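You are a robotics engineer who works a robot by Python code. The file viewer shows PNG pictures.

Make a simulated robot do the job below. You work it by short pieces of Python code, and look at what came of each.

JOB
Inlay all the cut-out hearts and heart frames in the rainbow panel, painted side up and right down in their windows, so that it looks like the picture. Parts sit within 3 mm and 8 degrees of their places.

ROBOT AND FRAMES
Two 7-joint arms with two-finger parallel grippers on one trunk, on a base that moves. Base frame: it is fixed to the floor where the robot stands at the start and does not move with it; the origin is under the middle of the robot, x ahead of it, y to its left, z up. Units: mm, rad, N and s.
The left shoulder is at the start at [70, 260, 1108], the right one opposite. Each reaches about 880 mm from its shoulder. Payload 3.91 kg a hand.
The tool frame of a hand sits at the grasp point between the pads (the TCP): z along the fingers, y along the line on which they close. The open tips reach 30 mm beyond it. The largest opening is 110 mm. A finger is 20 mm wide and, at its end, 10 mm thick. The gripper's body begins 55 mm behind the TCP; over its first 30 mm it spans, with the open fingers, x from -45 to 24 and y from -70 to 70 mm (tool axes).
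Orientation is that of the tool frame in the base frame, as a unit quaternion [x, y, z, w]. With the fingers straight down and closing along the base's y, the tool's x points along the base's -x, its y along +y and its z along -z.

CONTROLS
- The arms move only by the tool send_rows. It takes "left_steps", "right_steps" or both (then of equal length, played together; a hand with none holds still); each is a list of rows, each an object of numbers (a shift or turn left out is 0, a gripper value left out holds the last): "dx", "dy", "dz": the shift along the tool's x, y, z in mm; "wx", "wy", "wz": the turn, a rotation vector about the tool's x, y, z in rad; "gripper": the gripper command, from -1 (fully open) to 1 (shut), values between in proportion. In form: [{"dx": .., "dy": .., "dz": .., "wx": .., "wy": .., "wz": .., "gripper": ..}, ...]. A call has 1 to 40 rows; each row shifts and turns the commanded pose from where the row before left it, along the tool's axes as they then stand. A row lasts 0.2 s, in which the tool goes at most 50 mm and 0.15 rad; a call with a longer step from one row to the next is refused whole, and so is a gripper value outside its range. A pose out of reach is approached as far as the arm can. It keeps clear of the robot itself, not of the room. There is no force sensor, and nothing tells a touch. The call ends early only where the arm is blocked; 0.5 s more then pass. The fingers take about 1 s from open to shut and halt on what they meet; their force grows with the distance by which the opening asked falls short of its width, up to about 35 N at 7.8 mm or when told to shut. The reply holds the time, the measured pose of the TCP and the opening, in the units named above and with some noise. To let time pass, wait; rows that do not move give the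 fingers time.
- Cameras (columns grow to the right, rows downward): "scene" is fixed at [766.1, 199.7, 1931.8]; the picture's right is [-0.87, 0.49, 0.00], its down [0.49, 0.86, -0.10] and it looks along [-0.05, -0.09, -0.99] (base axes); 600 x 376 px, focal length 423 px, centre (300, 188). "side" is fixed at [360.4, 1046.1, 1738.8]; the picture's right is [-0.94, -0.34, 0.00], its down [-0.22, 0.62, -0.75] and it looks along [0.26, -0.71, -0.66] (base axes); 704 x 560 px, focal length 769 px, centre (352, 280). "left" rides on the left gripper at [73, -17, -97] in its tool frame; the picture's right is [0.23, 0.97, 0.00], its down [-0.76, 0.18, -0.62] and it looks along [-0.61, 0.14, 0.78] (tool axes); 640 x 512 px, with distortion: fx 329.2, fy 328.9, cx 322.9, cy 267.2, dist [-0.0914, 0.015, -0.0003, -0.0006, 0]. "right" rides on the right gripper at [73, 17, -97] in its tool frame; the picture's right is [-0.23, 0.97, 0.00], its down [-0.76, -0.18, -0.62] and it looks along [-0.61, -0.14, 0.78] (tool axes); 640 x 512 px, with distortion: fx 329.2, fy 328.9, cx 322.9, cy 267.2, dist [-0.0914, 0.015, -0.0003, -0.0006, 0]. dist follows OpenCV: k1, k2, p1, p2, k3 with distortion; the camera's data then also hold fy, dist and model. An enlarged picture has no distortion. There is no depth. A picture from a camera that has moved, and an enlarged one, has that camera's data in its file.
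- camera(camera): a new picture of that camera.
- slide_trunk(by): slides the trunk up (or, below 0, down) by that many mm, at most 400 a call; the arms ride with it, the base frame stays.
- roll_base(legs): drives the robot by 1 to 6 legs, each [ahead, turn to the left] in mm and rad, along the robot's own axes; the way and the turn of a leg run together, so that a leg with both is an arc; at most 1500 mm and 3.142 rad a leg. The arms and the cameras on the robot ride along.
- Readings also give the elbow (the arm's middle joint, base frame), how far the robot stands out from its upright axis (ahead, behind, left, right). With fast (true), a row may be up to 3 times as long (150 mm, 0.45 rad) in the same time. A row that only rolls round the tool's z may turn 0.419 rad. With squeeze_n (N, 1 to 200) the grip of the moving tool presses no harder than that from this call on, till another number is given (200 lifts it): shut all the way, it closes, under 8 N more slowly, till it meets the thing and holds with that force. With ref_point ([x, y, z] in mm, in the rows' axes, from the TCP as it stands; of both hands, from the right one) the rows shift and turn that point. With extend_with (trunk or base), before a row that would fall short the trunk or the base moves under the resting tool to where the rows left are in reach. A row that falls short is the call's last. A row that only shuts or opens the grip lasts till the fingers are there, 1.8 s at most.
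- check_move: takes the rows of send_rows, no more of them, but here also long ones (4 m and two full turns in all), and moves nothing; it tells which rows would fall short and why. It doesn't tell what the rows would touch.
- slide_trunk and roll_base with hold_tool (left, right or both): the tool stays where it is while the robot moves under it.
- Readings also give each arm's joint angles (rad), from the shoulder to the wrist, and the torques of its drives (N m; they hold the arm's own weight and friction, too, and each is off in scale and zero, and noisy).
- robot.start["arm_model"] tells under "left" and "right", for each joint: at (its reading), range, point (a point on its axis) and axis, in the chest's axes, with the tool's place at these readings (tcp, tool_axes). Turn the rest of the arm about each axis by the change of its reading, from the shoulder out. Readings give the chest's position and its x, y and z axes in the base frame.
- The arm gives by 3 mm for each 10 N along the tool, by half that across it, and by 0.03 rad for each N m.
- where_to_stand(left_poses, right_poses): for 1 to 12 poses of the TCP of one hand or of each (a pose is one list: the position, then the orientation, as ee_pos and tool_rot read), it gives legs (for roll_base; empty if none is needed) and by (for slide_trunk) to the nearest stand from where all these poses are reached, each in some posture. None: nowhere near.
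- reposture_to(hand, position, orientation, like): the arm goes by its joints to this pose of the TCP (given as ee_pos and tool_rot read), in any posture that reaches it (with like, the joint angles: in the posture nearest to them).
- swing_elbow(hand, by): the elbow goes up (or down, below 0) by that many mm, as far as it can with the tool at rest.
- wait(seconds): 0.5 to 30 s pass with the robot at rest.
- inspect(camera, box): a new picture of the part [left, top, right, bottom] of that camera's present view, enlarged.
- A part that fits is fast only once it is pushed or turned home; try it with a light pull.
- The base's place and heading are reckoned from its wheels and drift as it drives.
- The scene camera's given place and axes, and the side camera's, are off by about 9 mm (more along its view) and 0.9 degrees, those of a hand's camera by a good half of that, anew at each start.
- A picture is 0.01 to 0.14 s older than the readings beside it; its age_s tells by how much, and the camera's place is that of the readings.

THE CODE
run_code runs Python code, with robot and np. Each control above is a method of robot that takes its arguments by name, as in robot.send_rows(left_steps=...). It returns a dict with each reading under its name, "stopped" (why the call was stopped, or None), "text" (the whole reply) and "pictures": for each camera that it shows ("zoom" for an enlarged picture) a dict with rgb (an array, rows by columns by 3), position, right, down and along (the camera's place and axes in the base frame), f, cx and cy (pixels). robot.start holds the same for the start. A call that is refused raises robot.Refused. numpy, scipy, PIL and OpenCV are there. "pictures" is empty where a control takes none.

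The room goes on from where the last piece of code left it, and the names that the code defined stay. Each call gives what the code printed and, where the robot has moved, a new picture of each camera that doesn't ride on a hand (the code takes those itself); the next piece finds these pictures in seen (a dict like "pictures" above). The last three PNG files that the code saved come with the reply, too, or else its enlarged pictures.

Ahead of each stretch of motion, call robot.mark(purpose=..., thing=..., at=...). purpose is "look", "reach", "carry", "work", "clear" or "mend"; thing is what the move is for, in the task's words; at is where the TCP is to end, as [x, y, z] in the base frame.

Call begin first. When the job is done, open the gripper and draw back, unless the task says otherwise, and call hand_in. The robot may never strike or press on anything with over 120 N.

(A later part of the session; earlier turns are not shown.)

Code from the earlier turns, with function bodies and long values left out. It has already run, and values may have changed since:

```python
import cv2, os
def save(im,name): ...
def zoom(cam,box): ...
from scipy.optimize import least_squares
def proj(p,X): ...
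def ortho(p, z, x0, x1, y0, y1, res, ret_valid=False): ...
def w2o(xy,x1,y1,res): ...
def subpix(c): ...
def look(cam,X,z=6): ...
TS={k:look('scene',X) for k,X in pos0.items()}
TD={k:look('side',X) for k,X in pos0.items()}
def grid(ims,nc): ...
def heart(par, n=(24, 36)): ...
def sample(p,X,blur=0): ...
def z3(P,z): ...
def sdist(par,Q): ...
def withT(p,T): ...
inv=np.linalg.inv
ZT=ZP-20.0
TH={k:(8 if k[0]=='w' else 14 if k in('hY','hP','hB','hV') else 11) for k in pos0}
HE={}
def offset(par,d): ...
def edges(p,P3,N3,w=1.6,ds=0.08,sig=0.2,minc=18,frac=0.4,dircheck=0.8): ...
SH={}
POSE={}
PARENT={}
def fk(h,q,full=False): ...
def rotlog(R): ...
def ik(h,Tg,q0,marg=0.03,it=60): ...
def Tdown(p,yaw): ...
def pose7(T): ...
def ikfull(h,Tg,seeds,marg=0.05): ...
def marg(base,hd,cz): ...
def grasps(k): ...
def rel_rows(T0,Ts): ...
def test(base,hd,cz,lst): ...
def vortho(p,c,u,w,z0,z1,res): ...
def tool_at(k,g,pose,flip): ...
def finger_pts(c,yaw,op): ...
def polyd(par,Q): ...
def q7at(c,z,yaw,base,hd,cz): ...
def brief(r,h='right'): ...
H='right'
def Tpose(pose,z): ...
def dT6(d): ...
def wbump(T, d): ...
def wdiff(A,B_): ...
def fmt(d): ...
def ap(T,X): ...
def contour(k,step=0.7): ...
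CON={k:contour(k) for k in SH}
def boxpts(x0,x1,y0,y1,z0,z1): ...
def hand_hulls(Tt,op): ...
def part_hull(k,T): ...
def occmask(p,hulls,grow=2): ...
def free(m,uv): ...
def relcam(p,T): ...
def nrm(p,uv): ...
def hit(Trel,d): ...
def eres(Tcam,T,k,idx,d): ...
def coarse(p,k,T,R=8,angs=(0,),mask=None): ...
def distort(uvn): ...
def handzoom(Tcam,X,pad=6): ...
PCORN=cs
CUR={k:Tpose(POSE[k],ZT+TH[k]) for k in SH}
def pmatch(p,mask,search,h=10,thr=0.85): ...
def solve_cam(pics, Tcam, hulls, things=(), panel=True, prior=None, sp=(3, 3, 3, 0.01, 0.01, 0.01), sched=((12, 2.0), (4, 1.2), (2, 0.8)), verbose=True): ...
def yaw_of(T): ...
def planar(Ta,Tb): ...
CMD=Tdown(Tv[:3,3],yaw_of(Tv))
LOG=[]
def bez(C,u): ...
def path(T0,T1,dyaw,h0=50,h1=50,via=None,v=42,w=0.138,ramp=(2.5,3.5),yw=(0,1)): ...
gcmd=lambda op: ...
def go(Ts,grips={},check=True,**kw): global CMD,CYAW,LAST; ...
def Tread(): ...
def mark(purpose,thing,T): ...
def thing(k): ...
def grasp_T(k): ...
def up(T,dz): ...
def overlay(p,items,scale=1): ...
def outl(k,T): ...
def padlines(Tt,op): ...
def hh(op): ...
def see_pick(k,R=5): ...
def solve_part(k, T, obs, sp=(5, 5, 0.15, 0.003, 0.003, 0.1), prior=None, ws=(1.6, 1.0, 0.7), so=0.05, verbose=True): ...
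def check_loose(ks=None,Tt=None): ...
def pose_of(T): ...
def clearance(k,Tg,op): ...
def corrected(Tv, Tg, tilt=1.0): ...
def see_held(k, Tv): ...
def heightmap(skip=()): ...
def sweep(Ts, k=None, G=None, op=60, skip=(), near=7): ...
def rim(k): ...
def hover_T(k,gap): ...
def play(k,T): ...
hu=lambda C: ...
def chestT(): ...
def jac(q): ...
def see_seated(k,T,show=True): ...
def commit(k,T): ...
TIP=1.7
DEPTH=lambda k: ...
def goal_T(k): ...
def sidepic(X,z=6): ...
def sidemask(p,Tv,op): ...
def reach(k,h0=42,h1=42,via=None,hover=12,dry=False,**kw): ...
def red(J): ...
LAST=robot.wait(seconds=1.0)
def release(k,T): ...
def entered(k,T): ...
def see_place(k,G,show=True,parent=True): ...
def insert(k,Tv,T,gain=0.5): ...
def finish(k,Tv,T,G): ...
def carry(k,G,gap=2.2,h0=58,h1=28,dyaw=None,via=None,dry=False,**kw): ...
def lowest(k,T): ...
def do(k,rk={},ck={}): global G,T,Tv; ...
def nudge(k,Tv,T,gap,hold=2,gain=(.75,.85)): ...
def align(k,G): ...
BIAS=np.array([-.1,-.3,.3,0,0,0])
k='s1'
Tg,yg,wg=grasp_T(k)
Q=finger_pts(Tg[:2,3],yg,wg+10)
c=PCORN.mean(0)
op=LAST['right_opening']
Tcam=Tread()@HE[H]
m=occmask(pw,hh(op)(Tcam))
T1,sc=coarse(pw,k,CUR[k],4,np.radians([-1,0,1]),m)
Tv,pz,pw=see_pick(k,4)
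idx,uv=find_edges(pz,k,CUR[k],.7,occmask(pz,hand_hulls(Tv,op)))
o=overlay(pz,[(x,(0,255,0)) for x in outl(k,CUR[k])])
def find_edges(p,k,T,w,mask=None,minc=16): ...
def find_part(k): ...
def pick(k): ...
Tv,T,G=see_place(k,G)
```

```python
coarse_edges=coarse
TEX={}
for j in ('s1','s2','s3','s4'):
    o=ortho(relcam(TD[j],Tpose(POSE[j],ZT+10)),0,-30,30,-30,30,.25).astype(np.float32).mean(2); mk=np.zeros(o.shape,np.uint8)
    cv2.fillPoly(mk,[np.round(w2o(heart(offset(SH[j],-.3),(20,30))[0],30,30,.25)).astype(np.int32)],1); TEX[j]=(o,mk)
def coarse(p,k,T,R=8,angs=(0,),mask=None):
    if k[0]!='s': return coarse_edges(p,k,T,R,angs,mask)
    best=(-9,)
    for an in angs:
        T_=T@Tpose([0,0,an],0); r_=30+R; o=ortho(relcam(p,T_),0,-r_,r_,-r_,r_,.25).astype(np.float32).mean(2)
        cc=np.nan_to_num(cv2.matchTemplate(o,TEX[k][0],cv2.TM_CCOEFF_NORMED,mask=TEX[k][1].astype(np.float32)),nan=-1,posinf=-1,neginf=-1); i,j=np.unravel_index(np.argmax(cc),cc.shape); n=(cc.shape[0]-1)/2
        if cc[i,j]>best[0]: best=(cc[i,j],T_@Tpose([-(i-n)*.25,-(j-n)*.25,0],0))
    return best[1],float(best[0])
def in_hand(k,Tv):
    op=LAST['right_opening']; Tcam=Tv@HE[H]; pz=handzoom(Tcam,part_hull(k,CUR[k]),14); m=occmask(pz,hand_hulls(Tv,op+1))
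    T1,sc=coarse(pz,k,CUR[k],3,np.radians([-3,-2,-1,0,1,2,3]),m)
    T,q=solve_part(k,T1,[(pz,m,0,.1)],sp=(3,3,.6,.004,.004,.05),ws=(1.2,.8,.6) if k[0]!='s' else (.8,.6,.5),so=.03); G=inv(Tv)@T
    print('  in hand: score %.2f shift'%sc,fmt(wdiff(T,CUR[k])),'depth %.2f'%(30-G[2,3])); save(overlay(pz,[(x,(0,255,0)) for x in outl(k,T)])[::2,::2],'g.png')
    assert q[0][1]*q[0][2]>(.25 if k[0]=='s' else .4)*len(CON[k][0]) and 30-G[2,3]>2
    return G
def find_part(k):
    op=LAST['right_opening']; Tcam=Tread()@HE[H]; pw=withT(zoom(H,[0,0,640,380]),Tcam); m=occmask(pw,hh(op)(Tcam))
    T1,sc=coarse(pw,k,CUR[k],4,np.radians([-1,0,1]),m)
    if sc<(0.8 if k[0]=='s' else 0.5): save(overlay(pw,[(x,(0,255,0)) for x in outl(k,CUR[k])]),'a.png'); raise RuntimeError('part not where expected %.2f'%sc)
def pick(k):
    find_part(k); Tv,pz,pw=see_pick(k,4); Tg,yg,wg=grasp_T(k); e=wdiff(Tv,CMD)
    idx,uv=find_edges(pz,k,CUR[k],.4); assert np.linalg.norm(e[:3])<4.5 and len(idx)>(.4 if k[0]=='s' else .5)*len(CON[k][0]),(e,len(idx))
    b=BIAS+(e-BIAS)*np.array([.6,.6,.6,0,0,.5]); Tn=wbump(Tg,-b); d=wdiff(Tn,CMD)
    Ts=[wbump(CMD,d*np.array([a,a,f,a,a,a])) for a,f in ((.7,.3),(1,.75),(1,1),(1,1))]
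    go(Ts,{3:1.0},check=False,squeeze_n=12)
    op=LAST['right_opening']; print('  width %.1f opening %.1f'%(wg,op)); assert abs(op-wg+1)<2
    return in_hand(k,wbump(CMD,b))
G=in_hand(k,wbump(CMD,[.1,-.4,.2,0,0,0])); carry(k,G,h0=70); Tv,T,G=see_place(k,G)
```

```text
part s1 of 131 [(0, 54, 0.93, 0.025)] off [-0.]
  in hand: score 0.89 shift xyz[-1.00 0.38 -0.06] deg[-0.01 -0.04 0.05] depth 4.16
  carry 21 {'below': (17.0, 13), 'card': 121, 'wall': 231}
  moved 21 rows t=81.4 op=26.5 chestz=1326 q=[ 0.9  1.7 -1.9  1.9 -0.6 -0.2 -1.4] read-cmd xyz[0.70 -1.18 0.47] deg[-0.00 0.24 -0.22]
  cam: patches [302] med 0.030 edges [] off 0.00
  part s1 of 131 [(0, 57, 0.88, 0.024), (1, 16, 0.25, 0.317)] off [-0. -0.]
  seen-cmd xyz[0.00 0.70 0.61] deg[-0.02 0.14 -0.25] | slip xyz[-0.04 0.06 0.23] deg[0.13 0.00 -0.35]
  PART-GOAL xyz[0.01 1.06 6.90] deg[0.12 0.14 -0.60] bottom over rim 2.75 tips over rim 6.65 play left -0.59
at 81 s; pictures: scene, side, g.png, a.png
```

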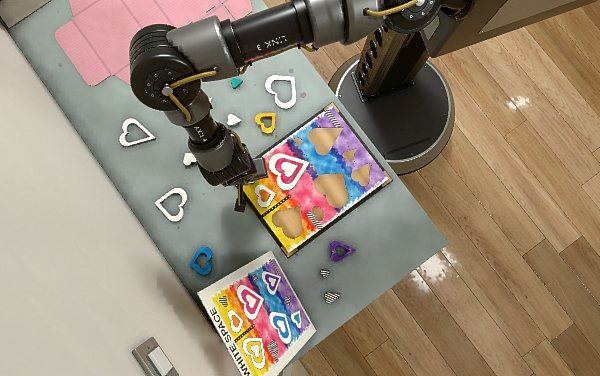

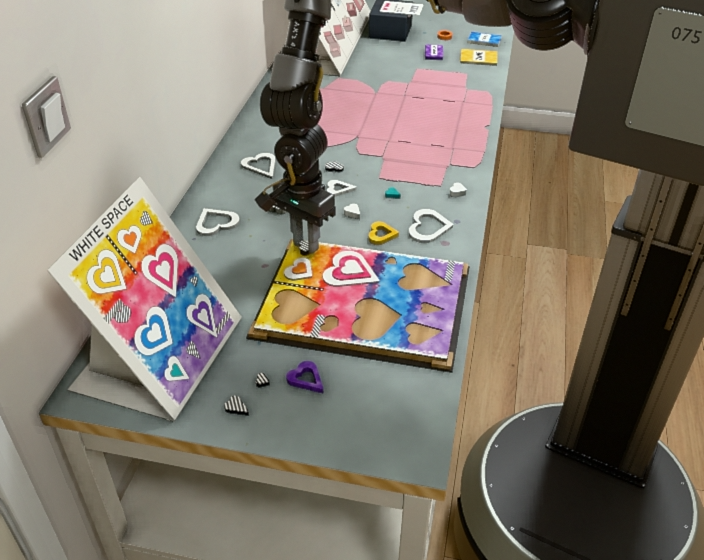

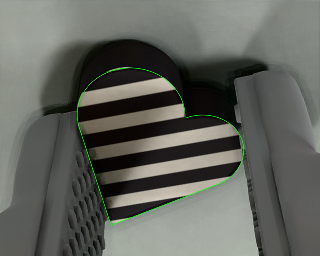

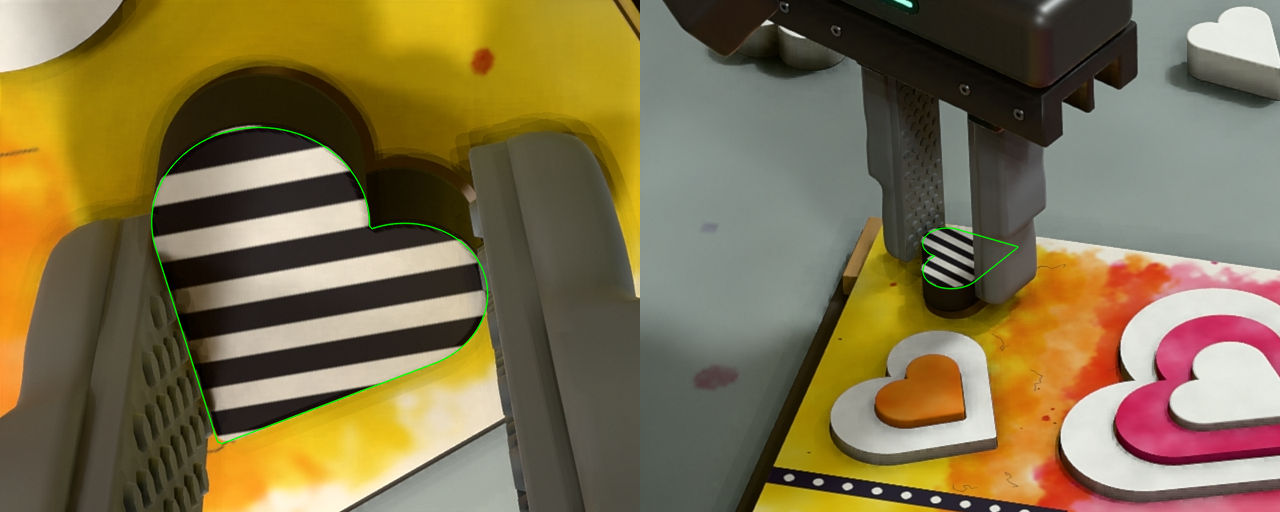

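```python
def side_shift(k,T,Tv):
    p=look('side',T[:3,3]); m=sidemask(sidepic(T[:3,3]),Tv,LAST['right_opening']); q=relcam(p,T); R=1.5
    o=ortho(q,0,-30-R,30+R,-30-R,30+R,.25).astype(np.float32).mean(2); vis=ortho(dict(q,rgb=m*255),0,-30,30,-30,30,.25)<30
    mk=(cv2.dilate(TEX[k][1],np.ones((3,3),np.uint8))*vis).astype(np.float32); cc=cv2.matchTemplate(o,TEX[k][0],cv2.TM_CCOEFF_NORMED,mask=mk); s=subpix(cc); n=(cc.shape[0]-1)/2
    if s is None: return None
    return (T[:2,:2]@np.array([-(s[0][1]-n)*.25,-(s[0][0]-n)*.25])).round(2),round(float(s[1]),2),round(float(mk.sum()/TEX[k][1].sum()),2)
print(side_shift(k,T,Tv))
op=LAST['right_opening']; pz=handzoom(Tv@HE[H],part_hull(k,T),14); m=occmask(pz,hand_hulls(Tv,op+1))
for dz in (-.5,-.25,0,.25,.5):
    ray=T[:3,3]-pz['position']; T_=T.copy(); T_[:3,3]+=ray/ray[2]*dz; print(dz,fmt(wdiff(T_,goal_T(k))),side_shift(k,T_,Tv))
save(np.zeros((8,8,3),np.uint8),'a.png')
```

```text
(array([ 0.71, -0.58]), 0.97, 0.48)
-0.5 xyz[-0.14 0.80 6.40] deg[0.12 0.14 -0.60] None
-0.25 xyz[-0.07 0.93 6.65] deg[0.12 0.14 -0.60] (array([ 1.03, -0.69]), 0.96, 0.48)
0 xyz[0.01 1.06 6.90] deg[0.12 0.14 -0.60] (array([ 0.71, -0.58]), 0.97, 0.48)
0.25 xyz[0.09 1.20 7.15] deg[0.12 0.14 -0.60] (array([ 0.6 , -0.46]), 0.97, 0.48)
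0.5 xyz[0.16 1.33 7.40] deg[0.12 0.14 -0.60] (array([ 0.43, -0.32]), 0.97, 0.48)
at 81 s; pictures: a.png
```

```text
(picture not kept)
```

```python
def stripe_fit(p,k,T,mask=None,x0=None):
    q=relcam(p,T); g=np.arange(-25,25,.15); P=np.stack(np.meshgrid(g,g),-1).reshape(-1,2); P=P[sdist(SH[k],P)<-1.0]; 
    cont=heart(SH[k],(20,30))[0].astype(np.float32); P=P[[cv2.pointPolygonTest(cont,(float(a),float(b)),False)>0 for a,b in P]]
    if mask is not None: P=P[free(mask,proj(q,z3(P,0)))]
    P=P[:len(P)//100*100]; v=sample(q,z3(P,0).reshape(-1,100,3))[0].mean(2).ravel(); Bm=np.c_[np.ones(len(P)),P/10,P**2/100,P[:,0]*P[:,1]/100]
    if x0 is None:
        best=(0,)
        for a in np.arange(0,np.pi,.02):
            s=P[::7]@[np.cos(a),np.sin(a)]
            for per in np.arange(3.5,7,.1):
                z=((v[::7]-v.mean())*np.exp(-2j*np.pi*s/per)).sum()
                if abs(z)>best[0]: best=(abs(z),a,per,np.angle(z))
        x0=np.array(best[1:])
    def f(x):
        w=np.tanh(np.cos(2*np.pi*(P@[np.cos(x[0]),np.sin(x[0])])/x[1]+x[2])*3); A=np.c_[Bm,Bm*w[:,None]]; return v-A@np.linalg.lstsq(A,v,rcond=None)[0]
    return least_squares(f,x0,x_scale=[.01,.02,.05]).x
STR={}
for j in ('s1','s2','s3','s4'):
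    a=stripe_fit(TD[j],j,Tpose(POSE[j],ZT+10)); b=stripe_fit(TS[j],j,Tpose(POSE[j],ZT+10),None,a); STR[j]=(a+b)/2; print(j,np.round(a,4).tolist(),np.round(b,4).tolist())
c=stripe_fit(pz,k,T,m,STR[k]); print(np.round(c,4).tolist(),'dz',(pz['position'][2]-T[2,3])*(1-STR[k][1]/c[1]))
save(np.zeros((8,8,3),np.uint8),'a.png')
```

```text
s1 [0.6858, 5.4076, -0.9741] [0.6856, 5.4064, -0.9321]
s2 [0.7403, 5.4116, -2.2022] [0.7403, 5.4066, -2.3706]
s3 [0.8858, 5.416, -1.3734] [0.8853, 5.411, -1.4497]
s4 [0.8882, 5.4123, 1.731] [0.8883, 5.4146, 1.6794]
[0.6894, 5.4469, -1.0233] dz 0.8980284257636977
at 81 s; pictures: a.png
```

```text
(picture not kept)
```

```python
solve_plain=solve_part
def solve_part(k,T,obs,**kw):
    if k[0]!='s' or obs[0][0]['f']>3000: return solve_plain(k,T,obs,**kw)
    p,m=obs[0][:2]; vb=kw.get('verbose',True)
    T,q=solve_plain(k,T,obs[:1],sp=(2,2,.02,.0005,.0005,.03),ws=(.8,.6),so=.3,verbose=False)
    for it in range(2):
        c=stripe_fit(p,k,T,m,STR[k]); T=T.copy(); T[:3,3]=p['position']+(T[:3,3]-p['position'])*5.411/c[1]
        T,q=solve_plain(k,T,obs[:1],sp=(1,1,.01,.0002,.0002,.02),ws=(.5,),so=.3,verbose=vb and it==1)
    return T,q
def align(k,G):
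    Tv,T,G=see_place(k,G)
    if k[0]=='s':
        ss=side_shift(k,T,Tv); print('  side check',ss)
    for n in range(5):
        gap=T[2,3]-TH[k]-rim(k)
        if play(k,T)>(0.03 if gap<1.3 else 0.15): return Tv,T,G,True
        if n==4: break
        nudge(k,Tv,T,(0.8 if n==0 else min(max(gap,.5),.7))+(gap-lowest(k,T))*.5); Tv,T,G=see_place(k,G,False,False)
    return Tv,T,G,False
src=None
def see_place_ok(k,q): return q[0][1]*q[0][2]>(.25 if k[0]=='s' else .35)*len(CON[k][0])
Tv,T,G,ok=align(k,G)
if ok: Tv,T,G=finish(k,Tv,T,G)
```

```text
cam: patches [303] med 0.031 edges [] off 0.00
  part s1 of 131 [(0, 58, 0.93, 0.034)] off [-0.1]
  seen-cmd xyz[0.00 0.70 0.61] deg[-0.02 0.14 -0.25] | slip xyz[0.21 0.44 0.81] deg[0.00 0.00 -0.10]
  PART-GOAL xyz[0.22 1.50 7.71] deg[0.12 0.14 -0.70] bottom over rim 3.56 tips over rim 6.65 play left -1.05
  side check (array([ 0.09, -0.1 ]), 0.96, 0.48)
  nudge xyz[-0.12 -1.28 -2.73] deg[0.00 0.00 0.50]
  moved 3 rows t=82.1 op=26.5 chestz=1326 q=[ 0.9  1.7 -1.9  1.9 -0.5 -0.2 -1.4] read-cmd xyz[1.13 0.59 1.29] deg[-0.01 0.24 -0.08]
  seen-cmd xyz[-0.52 0.95 0.45] deg[-0.02 0.15 -0.26] | slip xyz[-0.00 -0.00 -0.01] deg[0.00 0.00 -0.15]
  PART-GOAL xyz[-0.46 0.45 4.82] deg[0.12 0.15 -0.35] bottom over rim 0.67 tips over rim 3.77 play left -0.17
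  nudge xyz[0.37 -0.40 0.03] deg[0.00 0.00 0.15]
  moved 3 rows t=82.8 op=26.5 chestz=1326 q=[ 0.9  1.7 -1.9  1.9 -0.5 -0.2 -1.4] read-cmd xyz[1.35 -0.12 -0.93] deg[-0.01 0.24 0.18]
  seen-cmd xyz[-0.48 -0.15 0.26] deg[-0.03 0.17 0.10] | slip xyz[0.00 0.00 0.00] deg[0.00 0.00 0.01]
  PART-GOAL xyz[-0.07 -1.07 4.66] deg[0.11 0.17 0.16] bottom over rim 0.51 tips over rim 3.60 play left -0.59
  nudge xyz[0.08 0.89 0.03] deg[0.00 0.00 -0.00]
  moved 3 rows t=83.5 op=26.5 chestz=1326 q=[ 0.9  1.7 -1.9  1.9 -0.5 -0.2 -1.4] read-cmd xyz[-0.32 0.31 0.14] deg[-0.01 0.24 0.18]
  seen-cmd xyz[-0.76 0.55 0.07] deg[-0.03 0.16 0.09] | slip xyz[-0.00 -0.01 0.00] deg[0.00 0.00 0.13]
  PART-GOAL xyz[-0.28 0.52 4.49] deg[0.11 0.16 0.28] bottom over rim 0.34 tips over rim 3.44 play left -0.14
  nudge xyz[0.23 -0.46 0.19] deg[0.00 0.00 -0.08]
  moved 3 rows t=84.2 op=26.5 chestz=1326 q=[ 0.9  1.7 -1.9  1.9 -0.5 -0.2 -1.4] read-cmd xyz[-0.54 0.77 -0.05] deg[-0.01 0.24 0.26]
  seen-cmd xyz[-1.04 0.93 -0.09] deg[-0.03 0.16 0.17] | slip xyz[0.00 0.01 -0.00] deg[0.00 0.00 -0.13]
  PART-GOAL xyz[-0.33 0.45 4.52] deg[0.11 0.17 0.15] bottom over rim 0.37 tips over rim 3.46 play left -0.10
at 84 s; pictures: scene, side, a.png
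```

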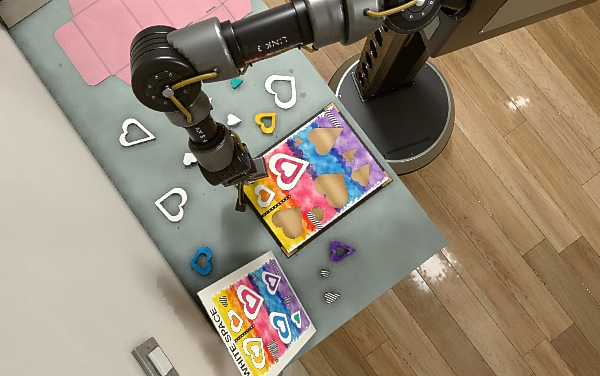

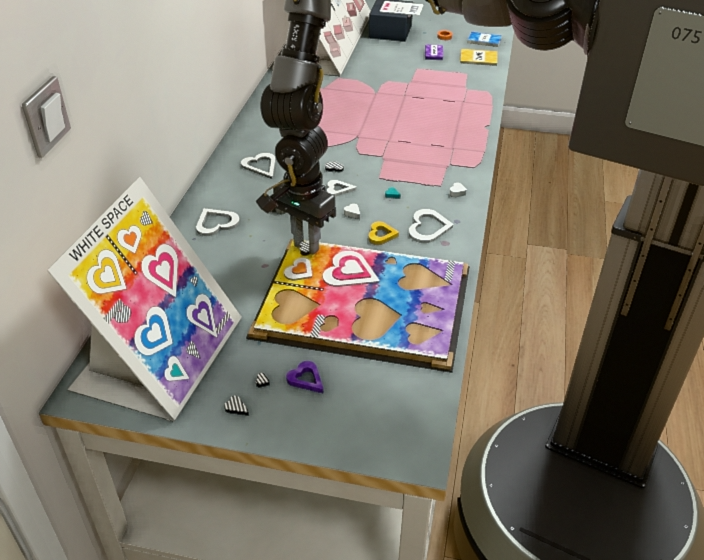

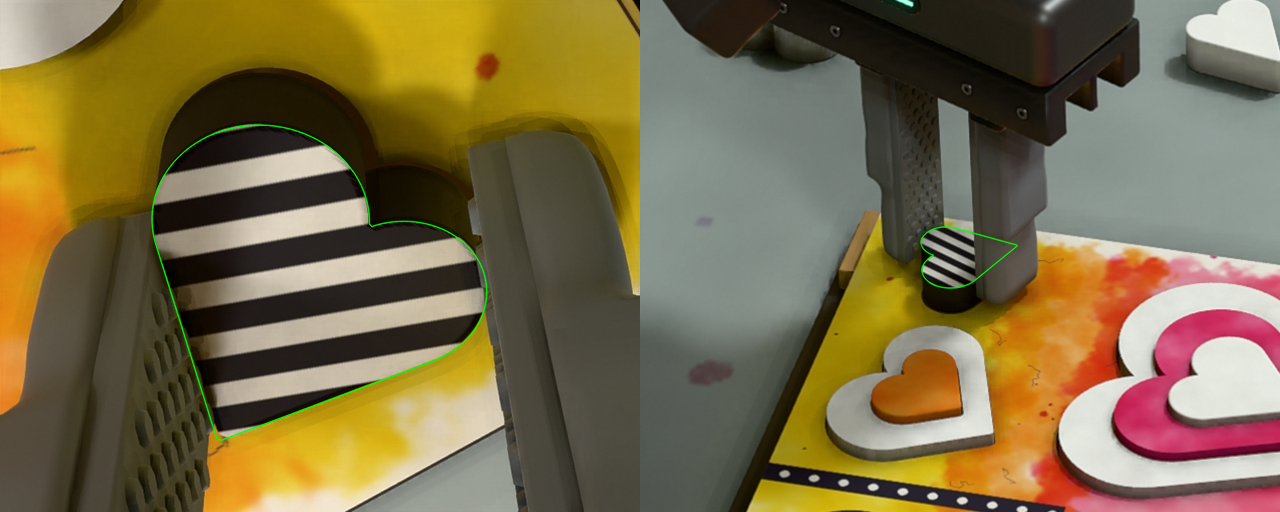

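```python
np.set_printoptions(precision=1)
prev=None
for L in LOG:
    if L['ph']!='place': prev=None; continue
    J=red(jac(L['q'])); Tv_=L['Tcam']@inv(HE[H])
    if prev is None: print(L['k'],np.round(L['q']*1000).astype(int)); first=L
    elif np.abs(wdiff(L['cmd'],prev['cmd'])).max()>0 or (L['q']!=prev['q']).any():
        print('   read',np.round((L['q']-first['q'])*1000).astype(int),'seen',1e3*np.linalg.solve(J,wdiff(Tv_,first['Tcam']@inv(HE[H]))),'cmd',1e3*np.linalg.solve(J,wdiff(L['cmd'],first['cmd'])),'chest',round(L['chest'][2]-first['chest'][2],1))
    prev=L
np.set_printoptions(precision=3)
print(jac(LOG[-1]['q'])[:3]/1000); print(jac(LOG[-1]['q'])[3:])
```

```text
wP [ 1246  1571 -2269  2117  -621  -461  -347]
   read [ -9  -5  -9   4  24 -14 -14] seen [-22.6  -6.2   2.   31.  -17.5 -16. ] cmd [-17.5  -5.3  -2.2  25.2  -6.3 -11.5] chest 0.0
   read [-9 -5 -5 -3 21  5 -6] seen [-19.7  -5.7  -3.7  28.6  -0.3 -10. ] cmd [-12.1  -7.5  -7.8  15.8   5.4  -2.4] chest 0.0
   read [-9 -5 -5 -3 21  5 -7] seen [-19.1  -6.8  -6.3  28.    3.4  -8.9] cmd [-12.1  -7.5  -7.8  15.8   5.4  -2.4] chest 0.0
   read [-7 -7 -2 -2  8 -3  1] seen [-14.3  -8.3  -3.8  16.3  -4.3  -0.8] cmd [-10.6  -9.1  -5.2  10.   -4.   -0.5] chest 0.0
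   read [-14 -18  -5  -9  22  -2  -7] seen [-25.  -17.  -10.4  29.2  -5.  -10. ] cmd [-27.4 -20.6 -15.2  29.4  -4.4  -5.9] chest 0.1
cP [ 1100  1578 -2077  2150  -684  -469  -318]
   read [-4 -2 -2 -5  7  3  4] seen [-5.6 -1.  -7.1  8.3  3.6  2.3] cmd [-5.9 -0.3 -4.7  7.7  1.6 -2. ] chest 0.0
   read [-7  0 -2 -3 10  1 -7] seen [-8.4 -0.5 -5.9 10.9  2.1 -8.1] cmd [-7.9  0.1 -3.   9.3 -0.2 -7.7] chest 0.0
   read [-25 -14 -14 -19  49   0 -21] seen [-37.5 -13.1 -21.1  48.6  -0.4 -21.1] cmd [-31.3 -15.9 -19.6  36.5  -1.3 -14.4] chest 0.0
hP [  930  1564 -1927  2150  -667  -478  -314]
   read [-17 -18 -12 -21  35  -4 -12] seen [-30.  -17.3 -19.1  34.6  -4.  -11.8] cmd [-28.7 -19.9 -23.4  33.4  -1.7 -11.7] chest 0.0
wO [  822  1545 -1681  1827  -728  -206  1124]
   read [-3 -6 -1 -1  4 -2 -9] seen [-3.  -4.5 -2.3  3.1 -1.8 -7.6] cmd [-2.6 -4.4 -4.2  2.6 -0.2 -2. ] chest 0.0
   read [ -3  -6  -1  -5   4   0 -10] seen [-4.4 -4.2 -5.3  4.9  0.4 -9.7] cmd [-2.5 -4.5 -6.   2.8  1.1 -1.4] chest 0.0
   read [-3 -6  0 -5  4  0 -9] seen [-3.7 -5.  -4.7  4.3 -0.3 -9. ] cmd [-1.6 -5.  -5.6  1.7  0.5  0.8] chest 0.0
   read [-10 -11  -5 -10  16  -2  -3] seen [-14.1 -10.9 -11.4  15.3  -1.1  -2.5] cmd [-11.2 -12.2 -14.2  11.7   0.5  -0.6] chest 0.0
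hO [  892  1562 -1737  1855  -750  -218  1147]
   read [-4 -3 -1 -3  5  2 -2] seen [-4.7 -4.  -4.9  5.1  0.6 -1.4] cmd [-4.  -3.4 -4.9  4.3  0.8 -1.6] chest 0.0
   read [-12 -12  -8 -19  20   3  -7] seen [-18.2 -12.8 -18.2  19.1   2.1  -5.7] cmd [-18.4 -13.4 -17.2  19.4   1.1  -4.8] chest 0.0
s1 [  860  1663 -1885  1861  -559  -183 -1360]
   read [ -7  -5  -7  -6  13  -2 -10] seen [-12.4  -5.6  -4.   12.6  -1.6  -9.2] cmd [-12.2  -4.8  -5.1  12.6  -0.2 -10.4] chest 0.0
   read [ -8  -3  -9  -6  18   0 -21] seen [-16.7  -4.   -5.1  16.9   0.3 -20.7] cmd [-13.1  -4.2  -6.   13.5   0.9 -14.2] chest 0.0
   read [ -7  -5  -7  -6  14   0 -19] seen [-12.8  -6.6  -5.6  13.   -0.7 -18. ] cmd [-10.3  -5.4  -6.7  10.7   1.1 -13.1] chest 0.0
   read [ -7  -5  -7  -6  14   0 -19] seen [-12.9  -6.4  -5.4  13.   -0.7 -18.1] cmd [-10.9  -4.3  -6.7  11.4   1.7 -12.7] chest 0.0
[[ 0.075  0.345  0.102 -0.456  0.021 -0.189 -0.   ]
 [ 0.466 -0.321  0.48   0.07   0.264  0.015 -0.   ]
 [ 0.108  0.229  0.131  0.03  -0.001  0.001  0.   ]]
[[ 0.987 -0.105  0.973  0.164  0.979  0.079 -0.005]
 [-0.159 -0.649 -0.223  0.846 -0.078  0.997 -0.001]
 [-0.    -0.753  0.057  0.508 -0.186 -0.002 -1.   ]]
at 84 s; pictures: none, as the robot has not moved
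```

```python
def lateral(k,Tv,T,gain):
    e=wdiff(goal_T(k),T); d=np.zeros(6); d[5]=np.sign(e[5])*max(abs(e[5])-np.radians(.2),0); lever=Tv[:2,3]-T[:2,3]
    e[:2]-=(T[:3,:3]@[0,0,-TH[k]])[:2]; d[:2]=e[:2]*gain+d[5]*np.array([-lever[1],lever[0]]); return d
def feel(k,Tv,T,gain=0.9,under=1.4):
    gap=T[2,3]-TH[k]-rim(k); d=lateral(k,Tv,T,gain); zs=([gap-.9] if gap>1.2 else [gap*.3])+[gap+.2,gap+under,gap+under]
    print('  feel',fmt(np.r_[d[:2],-zs[-1],0,0,d[5]])); return go([wbump(CMD,np.r_[d[:2],-z,0,0,d[5]]) for z in zs],check=False)
def slide(k,Tv,T,gain=1.15):
    d=lateral(k,Tv,T,gain); print('  slide',fmt(d)); return go([wbump(CMD,d*a) for a in (.5,1,1)],check=False)
def home(k,Tv,T,zerr=0.3):
    # rest of the way down and let go, in one move
    tip=CMD[2,3]+zerr-30-TIP-rim(k)-0.25; top=CMD[2,3]+zerr-(Tv[2,3]-T[2,3])-goal_T(k)[2,3]; drop=max(min(tip,top),0); d=lateral(k,Tv,T,.5); d[5]=0
    fr=(.45,.9,1,1) if drop>4 else (.7,1,1); Ts=[wbump(CMD,np.r_[d[:2],-drop*f,0,0,0]) for f in fr]
    go(Ts[:-1],check=False); release(k,T)
feel(k,Tv,T); Tv,T,G=see_place(k,G,False,False); print('entered',entered(k,T))
```

```text
feel xyz[0.32 -0.42 -1.77] deg[0.00 0.00 -0.00]
  moved 4 rows t=85.1 op=26.5 chestz=1326 q=[ 0.8  1.7 -1.9  1.8 -0.5 -0.2 -1.4] read-cmd xyz[0.82 -0.43 -0.28] deg[-0.01 0.24 0.26]
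  seen-cmd xyz[-0.86 -0.03 0.38] deg[-0.03 0.18 0.18] | slip xyz[0.00 0.01 0.02] deg[0.00 0.00 0.00]
  PART-GOAL xyz[0.17 -0.92 3.24] deg[0.11 0.18 0.16] bottom over rim -0.91 tips over rim 2.17 play left -0.42
entered -0.8602138043070227
at 85 s; pictures: scene, side, a.png
```

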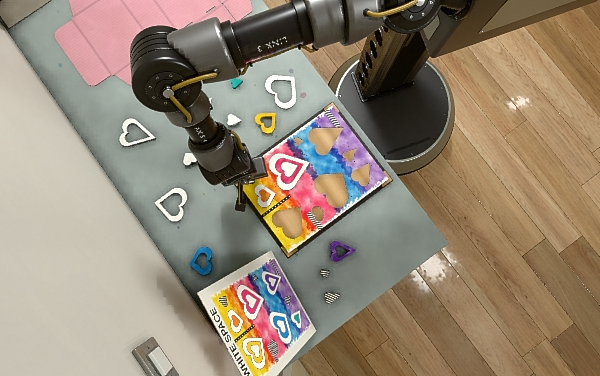

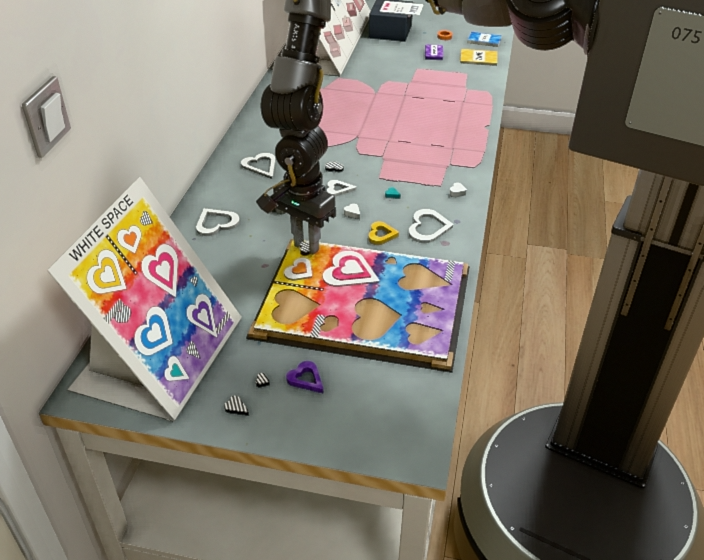

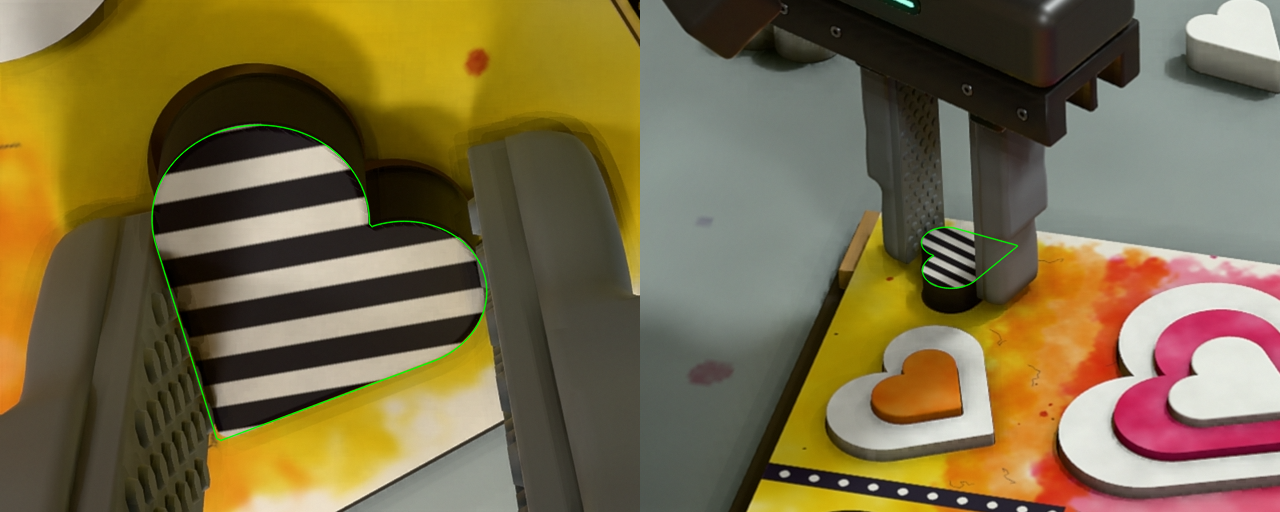

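```python
def home(k,Tv,T,zerr=0.2):
    tip=CMD[2,3]+zerr-30-TIP-rim(k)-0.25; top=CMD[2,3]+zerr-(Tv[2,3]-T[2,3])-goal_T(k)[2,3]; drop=max(min(tip,top),0); d=lateral(k,Tv,T,.45)
    fr=(.4,.85,1) if drop>4 else (.65,1); go([wbump(CMD,np.r_[d[:2],-drop*f,0,0,d[5]]) for f in fr],check=False); release(k,T)
def see_seated(k,T,show=True):
    op=LAST['right_opening']; Tcam=Tread()@HE[H]
    pz=handzoom(Tcam,part_hull(k,T),14); pw=withT(zoom(H,[0,0,640,380]),Tcam)
    hu=lambda C: hand_hulls(C@inv(HE[H]),op+1)+[part_hull(k,T)]
    Tcam=solve_cam([pw],Tcam,hu,[],sp=(3,3,2,.006,.006,.02),sched=((8,1.5),(3,1.0),(2,.8)),verbose=False)
    Tv=Tcam@inv(HE[H]); pz=withT(pz,Tcam); m=occmask(pz,hand_hulls(Tv,op+1))
    sd_=sidepic(T[:3,3]); ms=sidemask(sd_,Tv,op); best=None; Tg=goal_T(k)
    for T0 in (Tg,up(Tg,1.5)):
        if k[0]=='s': T0,_=coarse(pz,k,T0,2.5,[0],m)
        T1,q=solve_part(k,T0,[(pz,m,0,.1),(sd_,ms,1,.12)],sp=(2,2,2,.02,.02,.03),ws=(1.2,.8,.5),verbose=False); sc=sum(a[1]*a[2] for a in q)
        if best is None or sc>best[0]: best=(sc,T1,q)
    _,T,q=best; zz=ap(T,z3(CON[k][0],0))[:,2]-Tg[2,3]
    print('  SEATED?',k,fmt(wdiff(T,Tg)),'edge height %.2f..%.2f'%(zz.min(),zz.max()),'play %.2f'%play(k,T),q,'of',len(CON[k][0]),'| seen-cmd',fmt(wdiff(Tv,CMD)),side_shift(k,T,Tv) if k[0]=='s' else '')
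    it=[(x,(0,255,0)) for x in outl(k,T)]; save(grid([overlay(pz,it),overlay(sd_,it)[24:536,32:672]],2),'a.png')
    return Tv,T,zz.max()
home(k,Tv,T)
```

```text
moved 2 rows t=85.7 op=26.5 chestz=1326 q=[ 0.8  1.7 -1.9  1.8 -0.5 -0.2 -1.4] read-cmd xyz[0.48 -0.74 -0.04] deg[-0.01 0.24 0.26]
  moved 1 rows t=86.3 op=33.3 chestz=1326 q=[ 0.8  1.7 -1.9  1.8 -0.5 -0.2 -1.4] read-cmd xyz[0.68 -0.74 -0.24] deg[-0.01 0.24 0.26]
  SEATED? s1 xyz[0.18 -0.56 -0.09] deg[0.00 -0.00 0.48] edge height -0.09..-0.09 play -0.14 [(0, 94, 0.94, 0.03)] of 131 | seen-cmd xyz[-0.66 -0.02 0.25] deg[-0.03 0.19 0.17] (array([ 0.15, -0.19]), 0.98, 0.71)
at 86 s; pictures: scene, side, a.png
```

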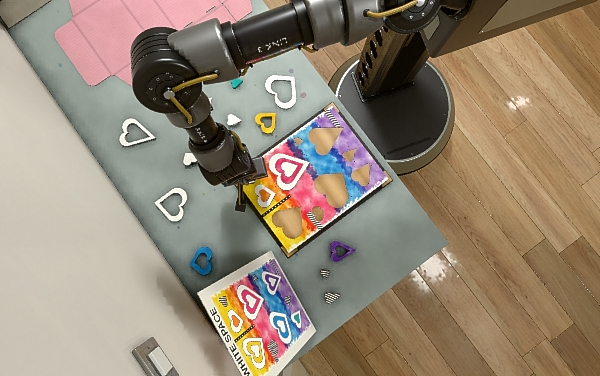

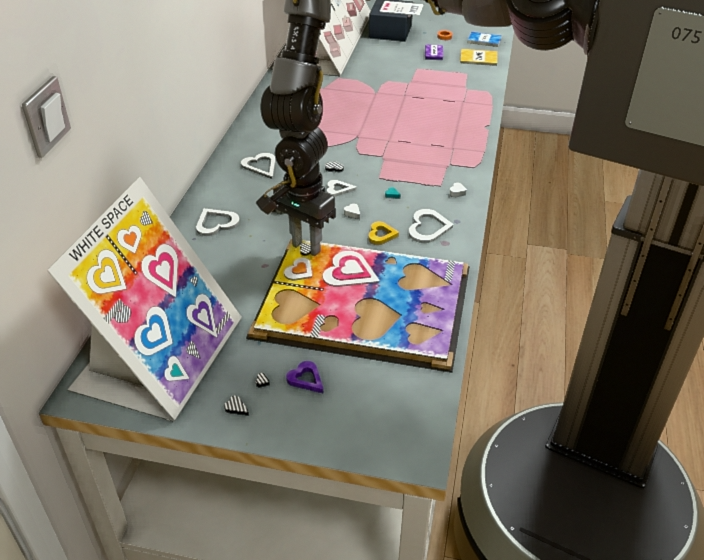

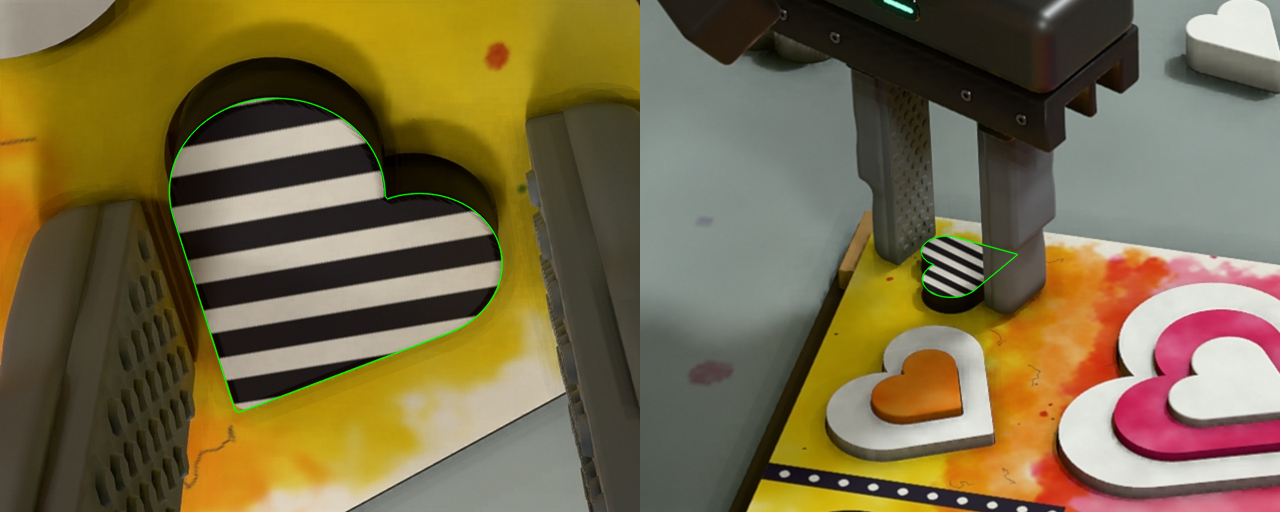

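```python
def seat(k,G):
    global Tv,T
    Tv,T,G=see_place(k,G)
    if k[0]=='s': print('  side check',side_shift(k,T,Tv))
    if play(k,T)<-1.3: nudge(k,Tv,T,1.2); Tv,T,G=see_place(k,G,False,False)
    feel(k,Tv,T); Tv,T,G=see_place(k,G,False,False); print('  entered %.2f'%entered(k,T))
    for n in range(2):
        if entered(k,T)<-.45 or (play(k,T)>0 and entered(k,T)<0): break
        slide(k,Tv,T); Tv,T,G=see_place(k,G,False,PARENT[k] is not None); print('  entered %.2f'%entered(k,T))
    if entered(k,T)<-.45 or (play(k,T)>0 and entered(k,T)<0): home(k,Tv,T)
    else: print('NOT IN')
    return G
def do(k,rk={},ck={}):
    global G
    reach(k,**rk); G=pick(k); carry(k,G,**ck); G=seat(k,G)
BIAS=np.array([-.2,0,.3,0,0,0])
k='wY'; reach(k,36,42); G=pick(k)
for yw in ((0,1),(.25,1)): carry(k,G,h0=62,yw=yw,dry=True)
```

```text
reach wY 10 yaw 254->284 {'below': (16.4, 1), 'card': 118, 'wall': 36} (10.5, 1) finger room (51.2, 'hB')
  moved 10 rows t=88.8 op=90.3 chestz=1324 q=[ 0.8  1.5 -2.1  0.9 -0.4  0.6 -2.1] read-cmd xyz[1.89 0.78 -0.19] deg[-0.04 0.32 0.01]
  cam: patches [] med 0.000 edges [('wY', 656, 0.038), ('wY', 656, 0.048)] off 0.01
  coarse 0.78 seen-cmd xyz[-1.13 1.09 0.46] deg[-0.07 0.36 -0.12] seen-read xyz[-3.02 0.30 0.65] deg[-0.03 0.04 -0.13]
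  moved 4 rows t=91.3 op=79.7 chestz=1324 q=[ 0.8  1.4 -2.1  0.9 -0.3  0.6 -2.1] read-cmd xyz[0.54 1.94 1.40] deg[-0.04 0.32 -0.05]
  width 80.3 opening 79.7
  part wY of 656 [(0, 588, 1.0, 0.015)] off [-0.04]
  in hand: score 0.69 shift xyz[-0.15 0.26 0.26] deg[0.10 -0.27 -0.19] depth 3.66
  carry 24 {'below': (19.9, 16), 'card': 62, 'wall': 36}
  carry 26 {'below': (19.7, 18), 'card': 38, 'wall': 36}
at 91 s; pictures: scene, side, g.png
```

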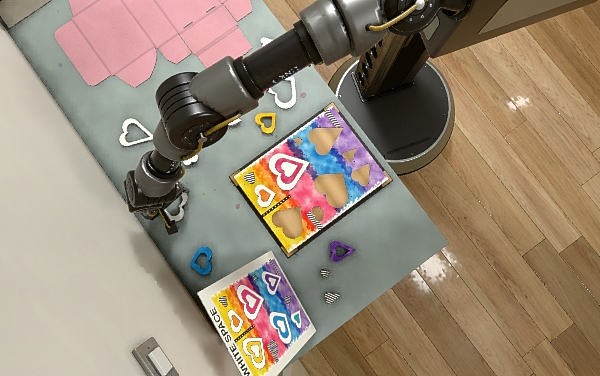

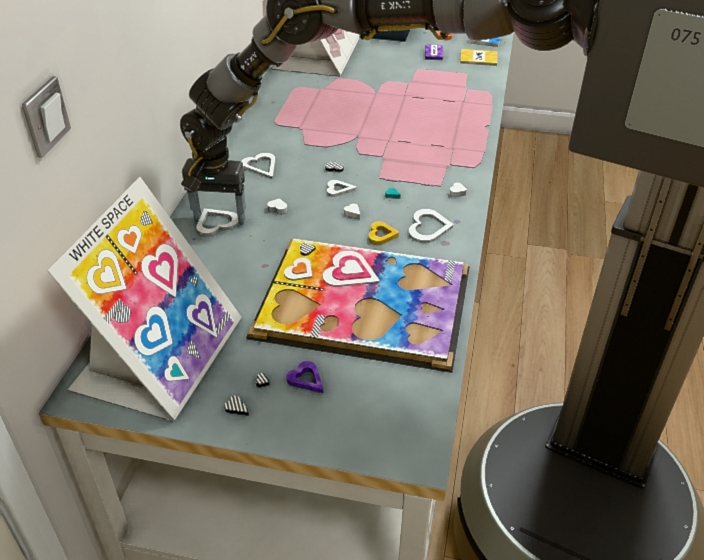

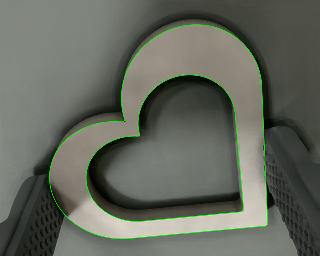

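```python
carry(k,G,h0=62); G=seat(k,G)
```

```text
carry 24 {'below': (19.9, 16), 'card': 62, 'wall': 36}
  moved 24 rows t=96.5 op=79.7 chestz=1325 q=[ 1.1  1.4 -1.8  1.8 -0.9 -0.2  0.5] read-cmd xyz[-0.02 -0.60 0.44] deg[0.03 -0.11 0.24]
  cam: patches [150] med 0.026 edges [] off 0.00
  part wY of 656 [(0, 589, 0.99, 0.018), (1, 276, 1.0, 0.042)] off [-0.04  0.  ]
  seen-cmd xyz[0.05 -0.89 0.38] deg[-0.04 -0.11 0.10] | slip xyz[-0.03 0.03 -0.17] deg[0.05 0.15 -0.02]
  PART-GOAL xyz[0.27 -0.88 6.27] deg[0.00 0.04 0.08] bottom over rim 2.12 tips over rim 4.94 play left -0.40
  feel xyz[-0.24 0.79 -3.52] deg[0.00 0.00 -0.00]
  moved 4 rows t=97.4 op=79.7 chestz=1325 q=[ 1.1  1.3 -1.8  1.8 -0.9 -0.2  0.5] read-cmd xyz[0.04 0.32 0.76] deg[0.03 -0.11 0.24]
  seen-cmd xyz[-0.60 -0.32 0.84] deg[-0.02 -0.12 0.10] | slip xyz[0.01 -0.01 0.01] deg[0.01 0.09 0.01]
  PART-GOAL xyz[-0.60 0.49 3.22] deg[0.04 0.12 0.08] bottom over rim -0.93 tips over rim 1.88 play left -0.30
  entered -0.85
  moved 2 rows t=97.9 op=79.7 chestz=1325 q=[ 1.1  1.3 -1.8  1.8 -0.9 -0.2  0.5] read-cmd xyz[-0.25 -0.56 -0.14] deg[0.05 0.00 0.24]
  moved 1 rows t=98.5 op=86.3 chestz=1325 q=[ 1.1  1.3 -1.8  1.8 -0.9 -0.2  0.5] read-cmd xyz[-0.14 -0.26 -0.34] deg[0.05 0.00 0.24]
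  SEATED? wY xyz[-0.24 0.43 0.01] deg[0.03 0.05 0.06] edge height -0.03..0.05 play -0.01 [(0, 656, 1.0, 0.022), (1, 292, 1.0, 0.025)] of 656 | seen-cmd xyz[-0.59 0.03 0.25] deg[-0.05 -0.09 0.12]
at 99 s; pictures: scene, side, a.png
```

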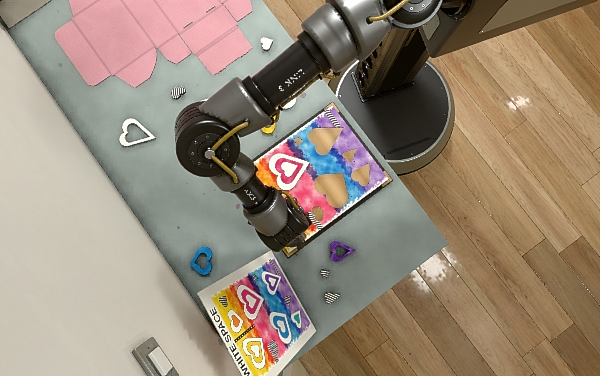

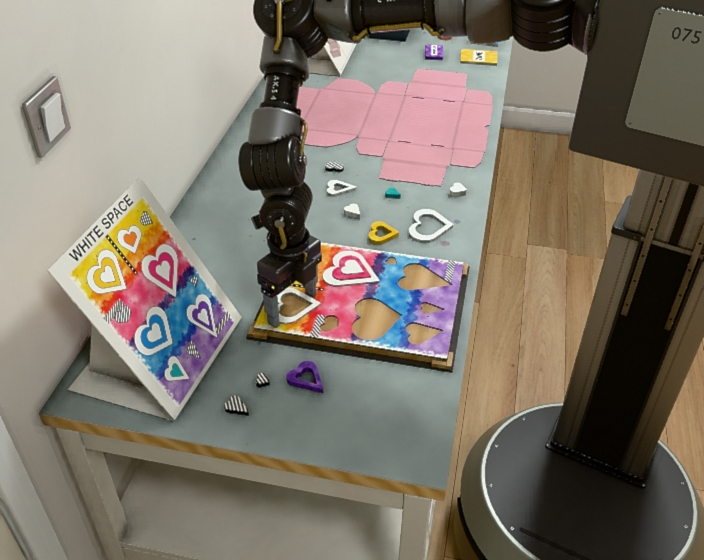

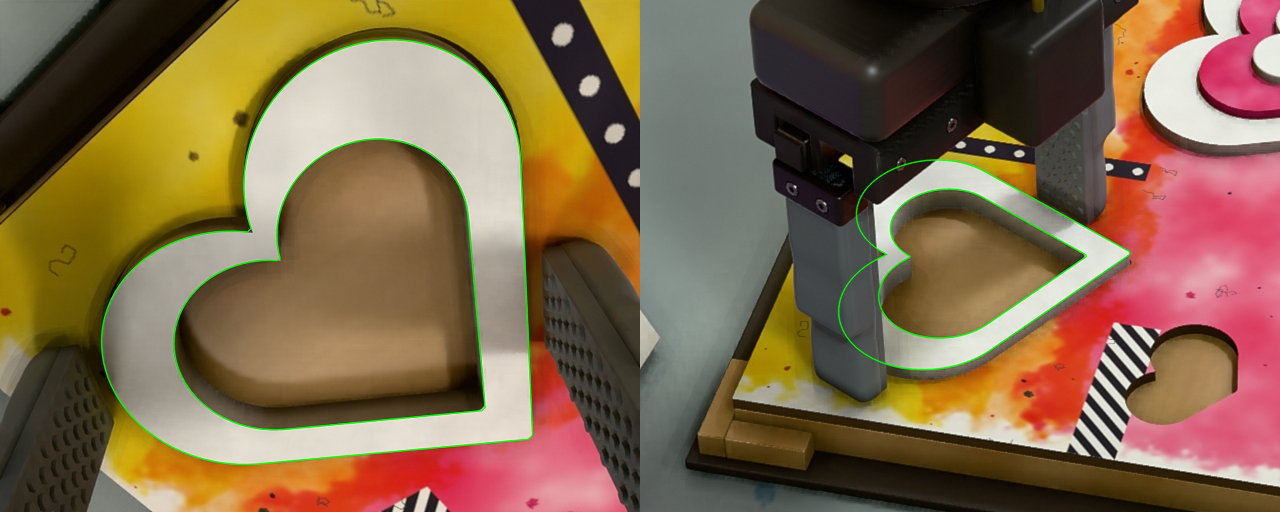

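```python
def feel(k,Tv,T,gain=0.72,under=1.5):
    gap=T[2,3]-TH[k]-rim(k); d=lateral(k,Tv,T,1.0); n=np.linalg.norm(d[:2]); d[:2]*=max(gain,1-.3/max(n,1e-6)); zs=([gap-.9] if gap>1.2 else [max(gap,0)*.3])+[gap+.2,gap+under,gap+under]
    print('  feel',fmt(np.r_[d[:2],-zs[-1],0,0,d[5]])); return go([wbump(CMD,np.r_[d[:2],-z,0,0,d[5]]) for z in zs],check=False)
k='cY'; do(k,dict(h0=46,h1=52),dict(h0=66,h1=34))
```

```text
reach cY 11 yaw 162->153 {'below': (15.5, 1), 'card': 83, 'wall': 235} (15.6, 1) finger room (17.7, 'wB')
  moved 11 rows t=101.5 op=67.6 chestz=1333 q=[ 0.7  1.6 -2.3  2.1  0.  -0.5  0.3] read-cmd xyz[1.10 -1.91 -0.29] deg[0.17 0.19 -0.08]
  cam: patches [153] med 0.040 edges [('cY', 420, 0.052), ('wB', 368, 0.047), ('cY', 420, 0.062), ('hV', 47, 0.05)] off 0.02
  coarse 0.76 seen-cmd xyz[-0.29 -1.75 0.43] deg[0.05 0.22 -0.28] seen-read xyz[-1.39 0.16 0.72] deg[-0.11 0.02 -0.21]
  moved 4 rows t=103.8 op=55.4 chestz=1333 q=[ 0.7  1.6 -2.3  2.1  0.1 -0.5  0.3] read-cmd xyz[0.06 -1.45 1.28] deg[-0.06 0.25 0.37]
  width 56.2 opening 55.4
  part cY of 420 [(0, 349, 0.99, 0.021)] off [-0.04]
  in hand: score 0.64 shift xyz[1.31 -0.62 0.33] deg[-0.12 -0.22 -0.22] depth 3.93
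  carry 16 {'below': (20.5, 2), 'card': 86, 'wall': 236}
  moved 16 rows t=107.3 op=55.4 chestz=1325 q=[ 0.9  1.4 -1.6  1.8 -1.  -0.2  0.5] read-cmd xyz[0.98 0.82 -0.13] deg[0.20 0.07 0.22]
  cam: patches [216] med 0.031 edges [] off 0.00
  part cY of 420 [(0, 350, 0.99, 0.015), (1, 168, 0.99, 0.044)] off [-0.04  0.  ]
  parent xyz[0.03 0.00 -0.01] deg[-0.01 -0.00 0.00] [(0, 258, 0.99, 0.016), (1, 227, 1.0, 0.048)]
  seen-cmd xyz[-0.16 0.25 0.06] deg[0.23 0.08 0.09] | slip xyz[-0.09 0.04 -0.14] deg[0.09 0.09 0.01]
  PART-GOAL xyz[-0.10 0.40 9.80] deg[0.32 0.17 0.10] bottom over rim 1.80 tips over rim 7.35 play left -0.01
  feel xyz[0.10 -0.33 -3.30] deg[0.00 0.00 -0.00]
  moved 4 rows t=108.2 op=55.4 chestz=1325 q=[ 0.9  1.4 -1.6  1.8 -1.  -0.2  0.5] read-cmd xyz[0.38 0.36 0.57] deg[0.20 0.07 0.22]
  seen-cmd xyz[-0.00 -0.28 0.65] deg[0.22 0.06 0.07] | slip xyz[-0.05 0.02 -0.12] deg[0.06 -0.04 0.01]
  PART-GOAL xyz[0.11 -0.45 6.96] deg[0.37 0.11 0.09] bottom over rim -1.04 tips over rim 4.63 play left 0.10
  entered -0.82
  moved 2 rows t=108.9 op=55.4 chestz=1325 q=[ 0.9  1.4 -1.6  1.8 -0.9 -0.2  0.5] read-cmd xyz[-0.30 -1.40 0.81] deg[0.09 0.09 0.24]
  moved 1 rows t=109.4 op=62.2 chestz=1325 q=[ 0.9  1.4 -1.6  1.8 -0.9 -0.2  0.5] read-cmd xyz[-0.20 -1.20 0.81] deg[0.07 -0.03 0.24]
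  SEATED? cY xyz[-0.03 -0.67 -0.05] deg[0.04 0.00 0.22] edge height -0.07..-0.02 play -0.27 [(0, 420, 1.0, 0.026), (1, 201, 1.0, 0.031)] of 420 | seen-cmd xyz[0.41 -0.57 0.09] deg[0.06 0.05 0.05]
at 109 s; pictures: scene, side, g.png, a.png
```

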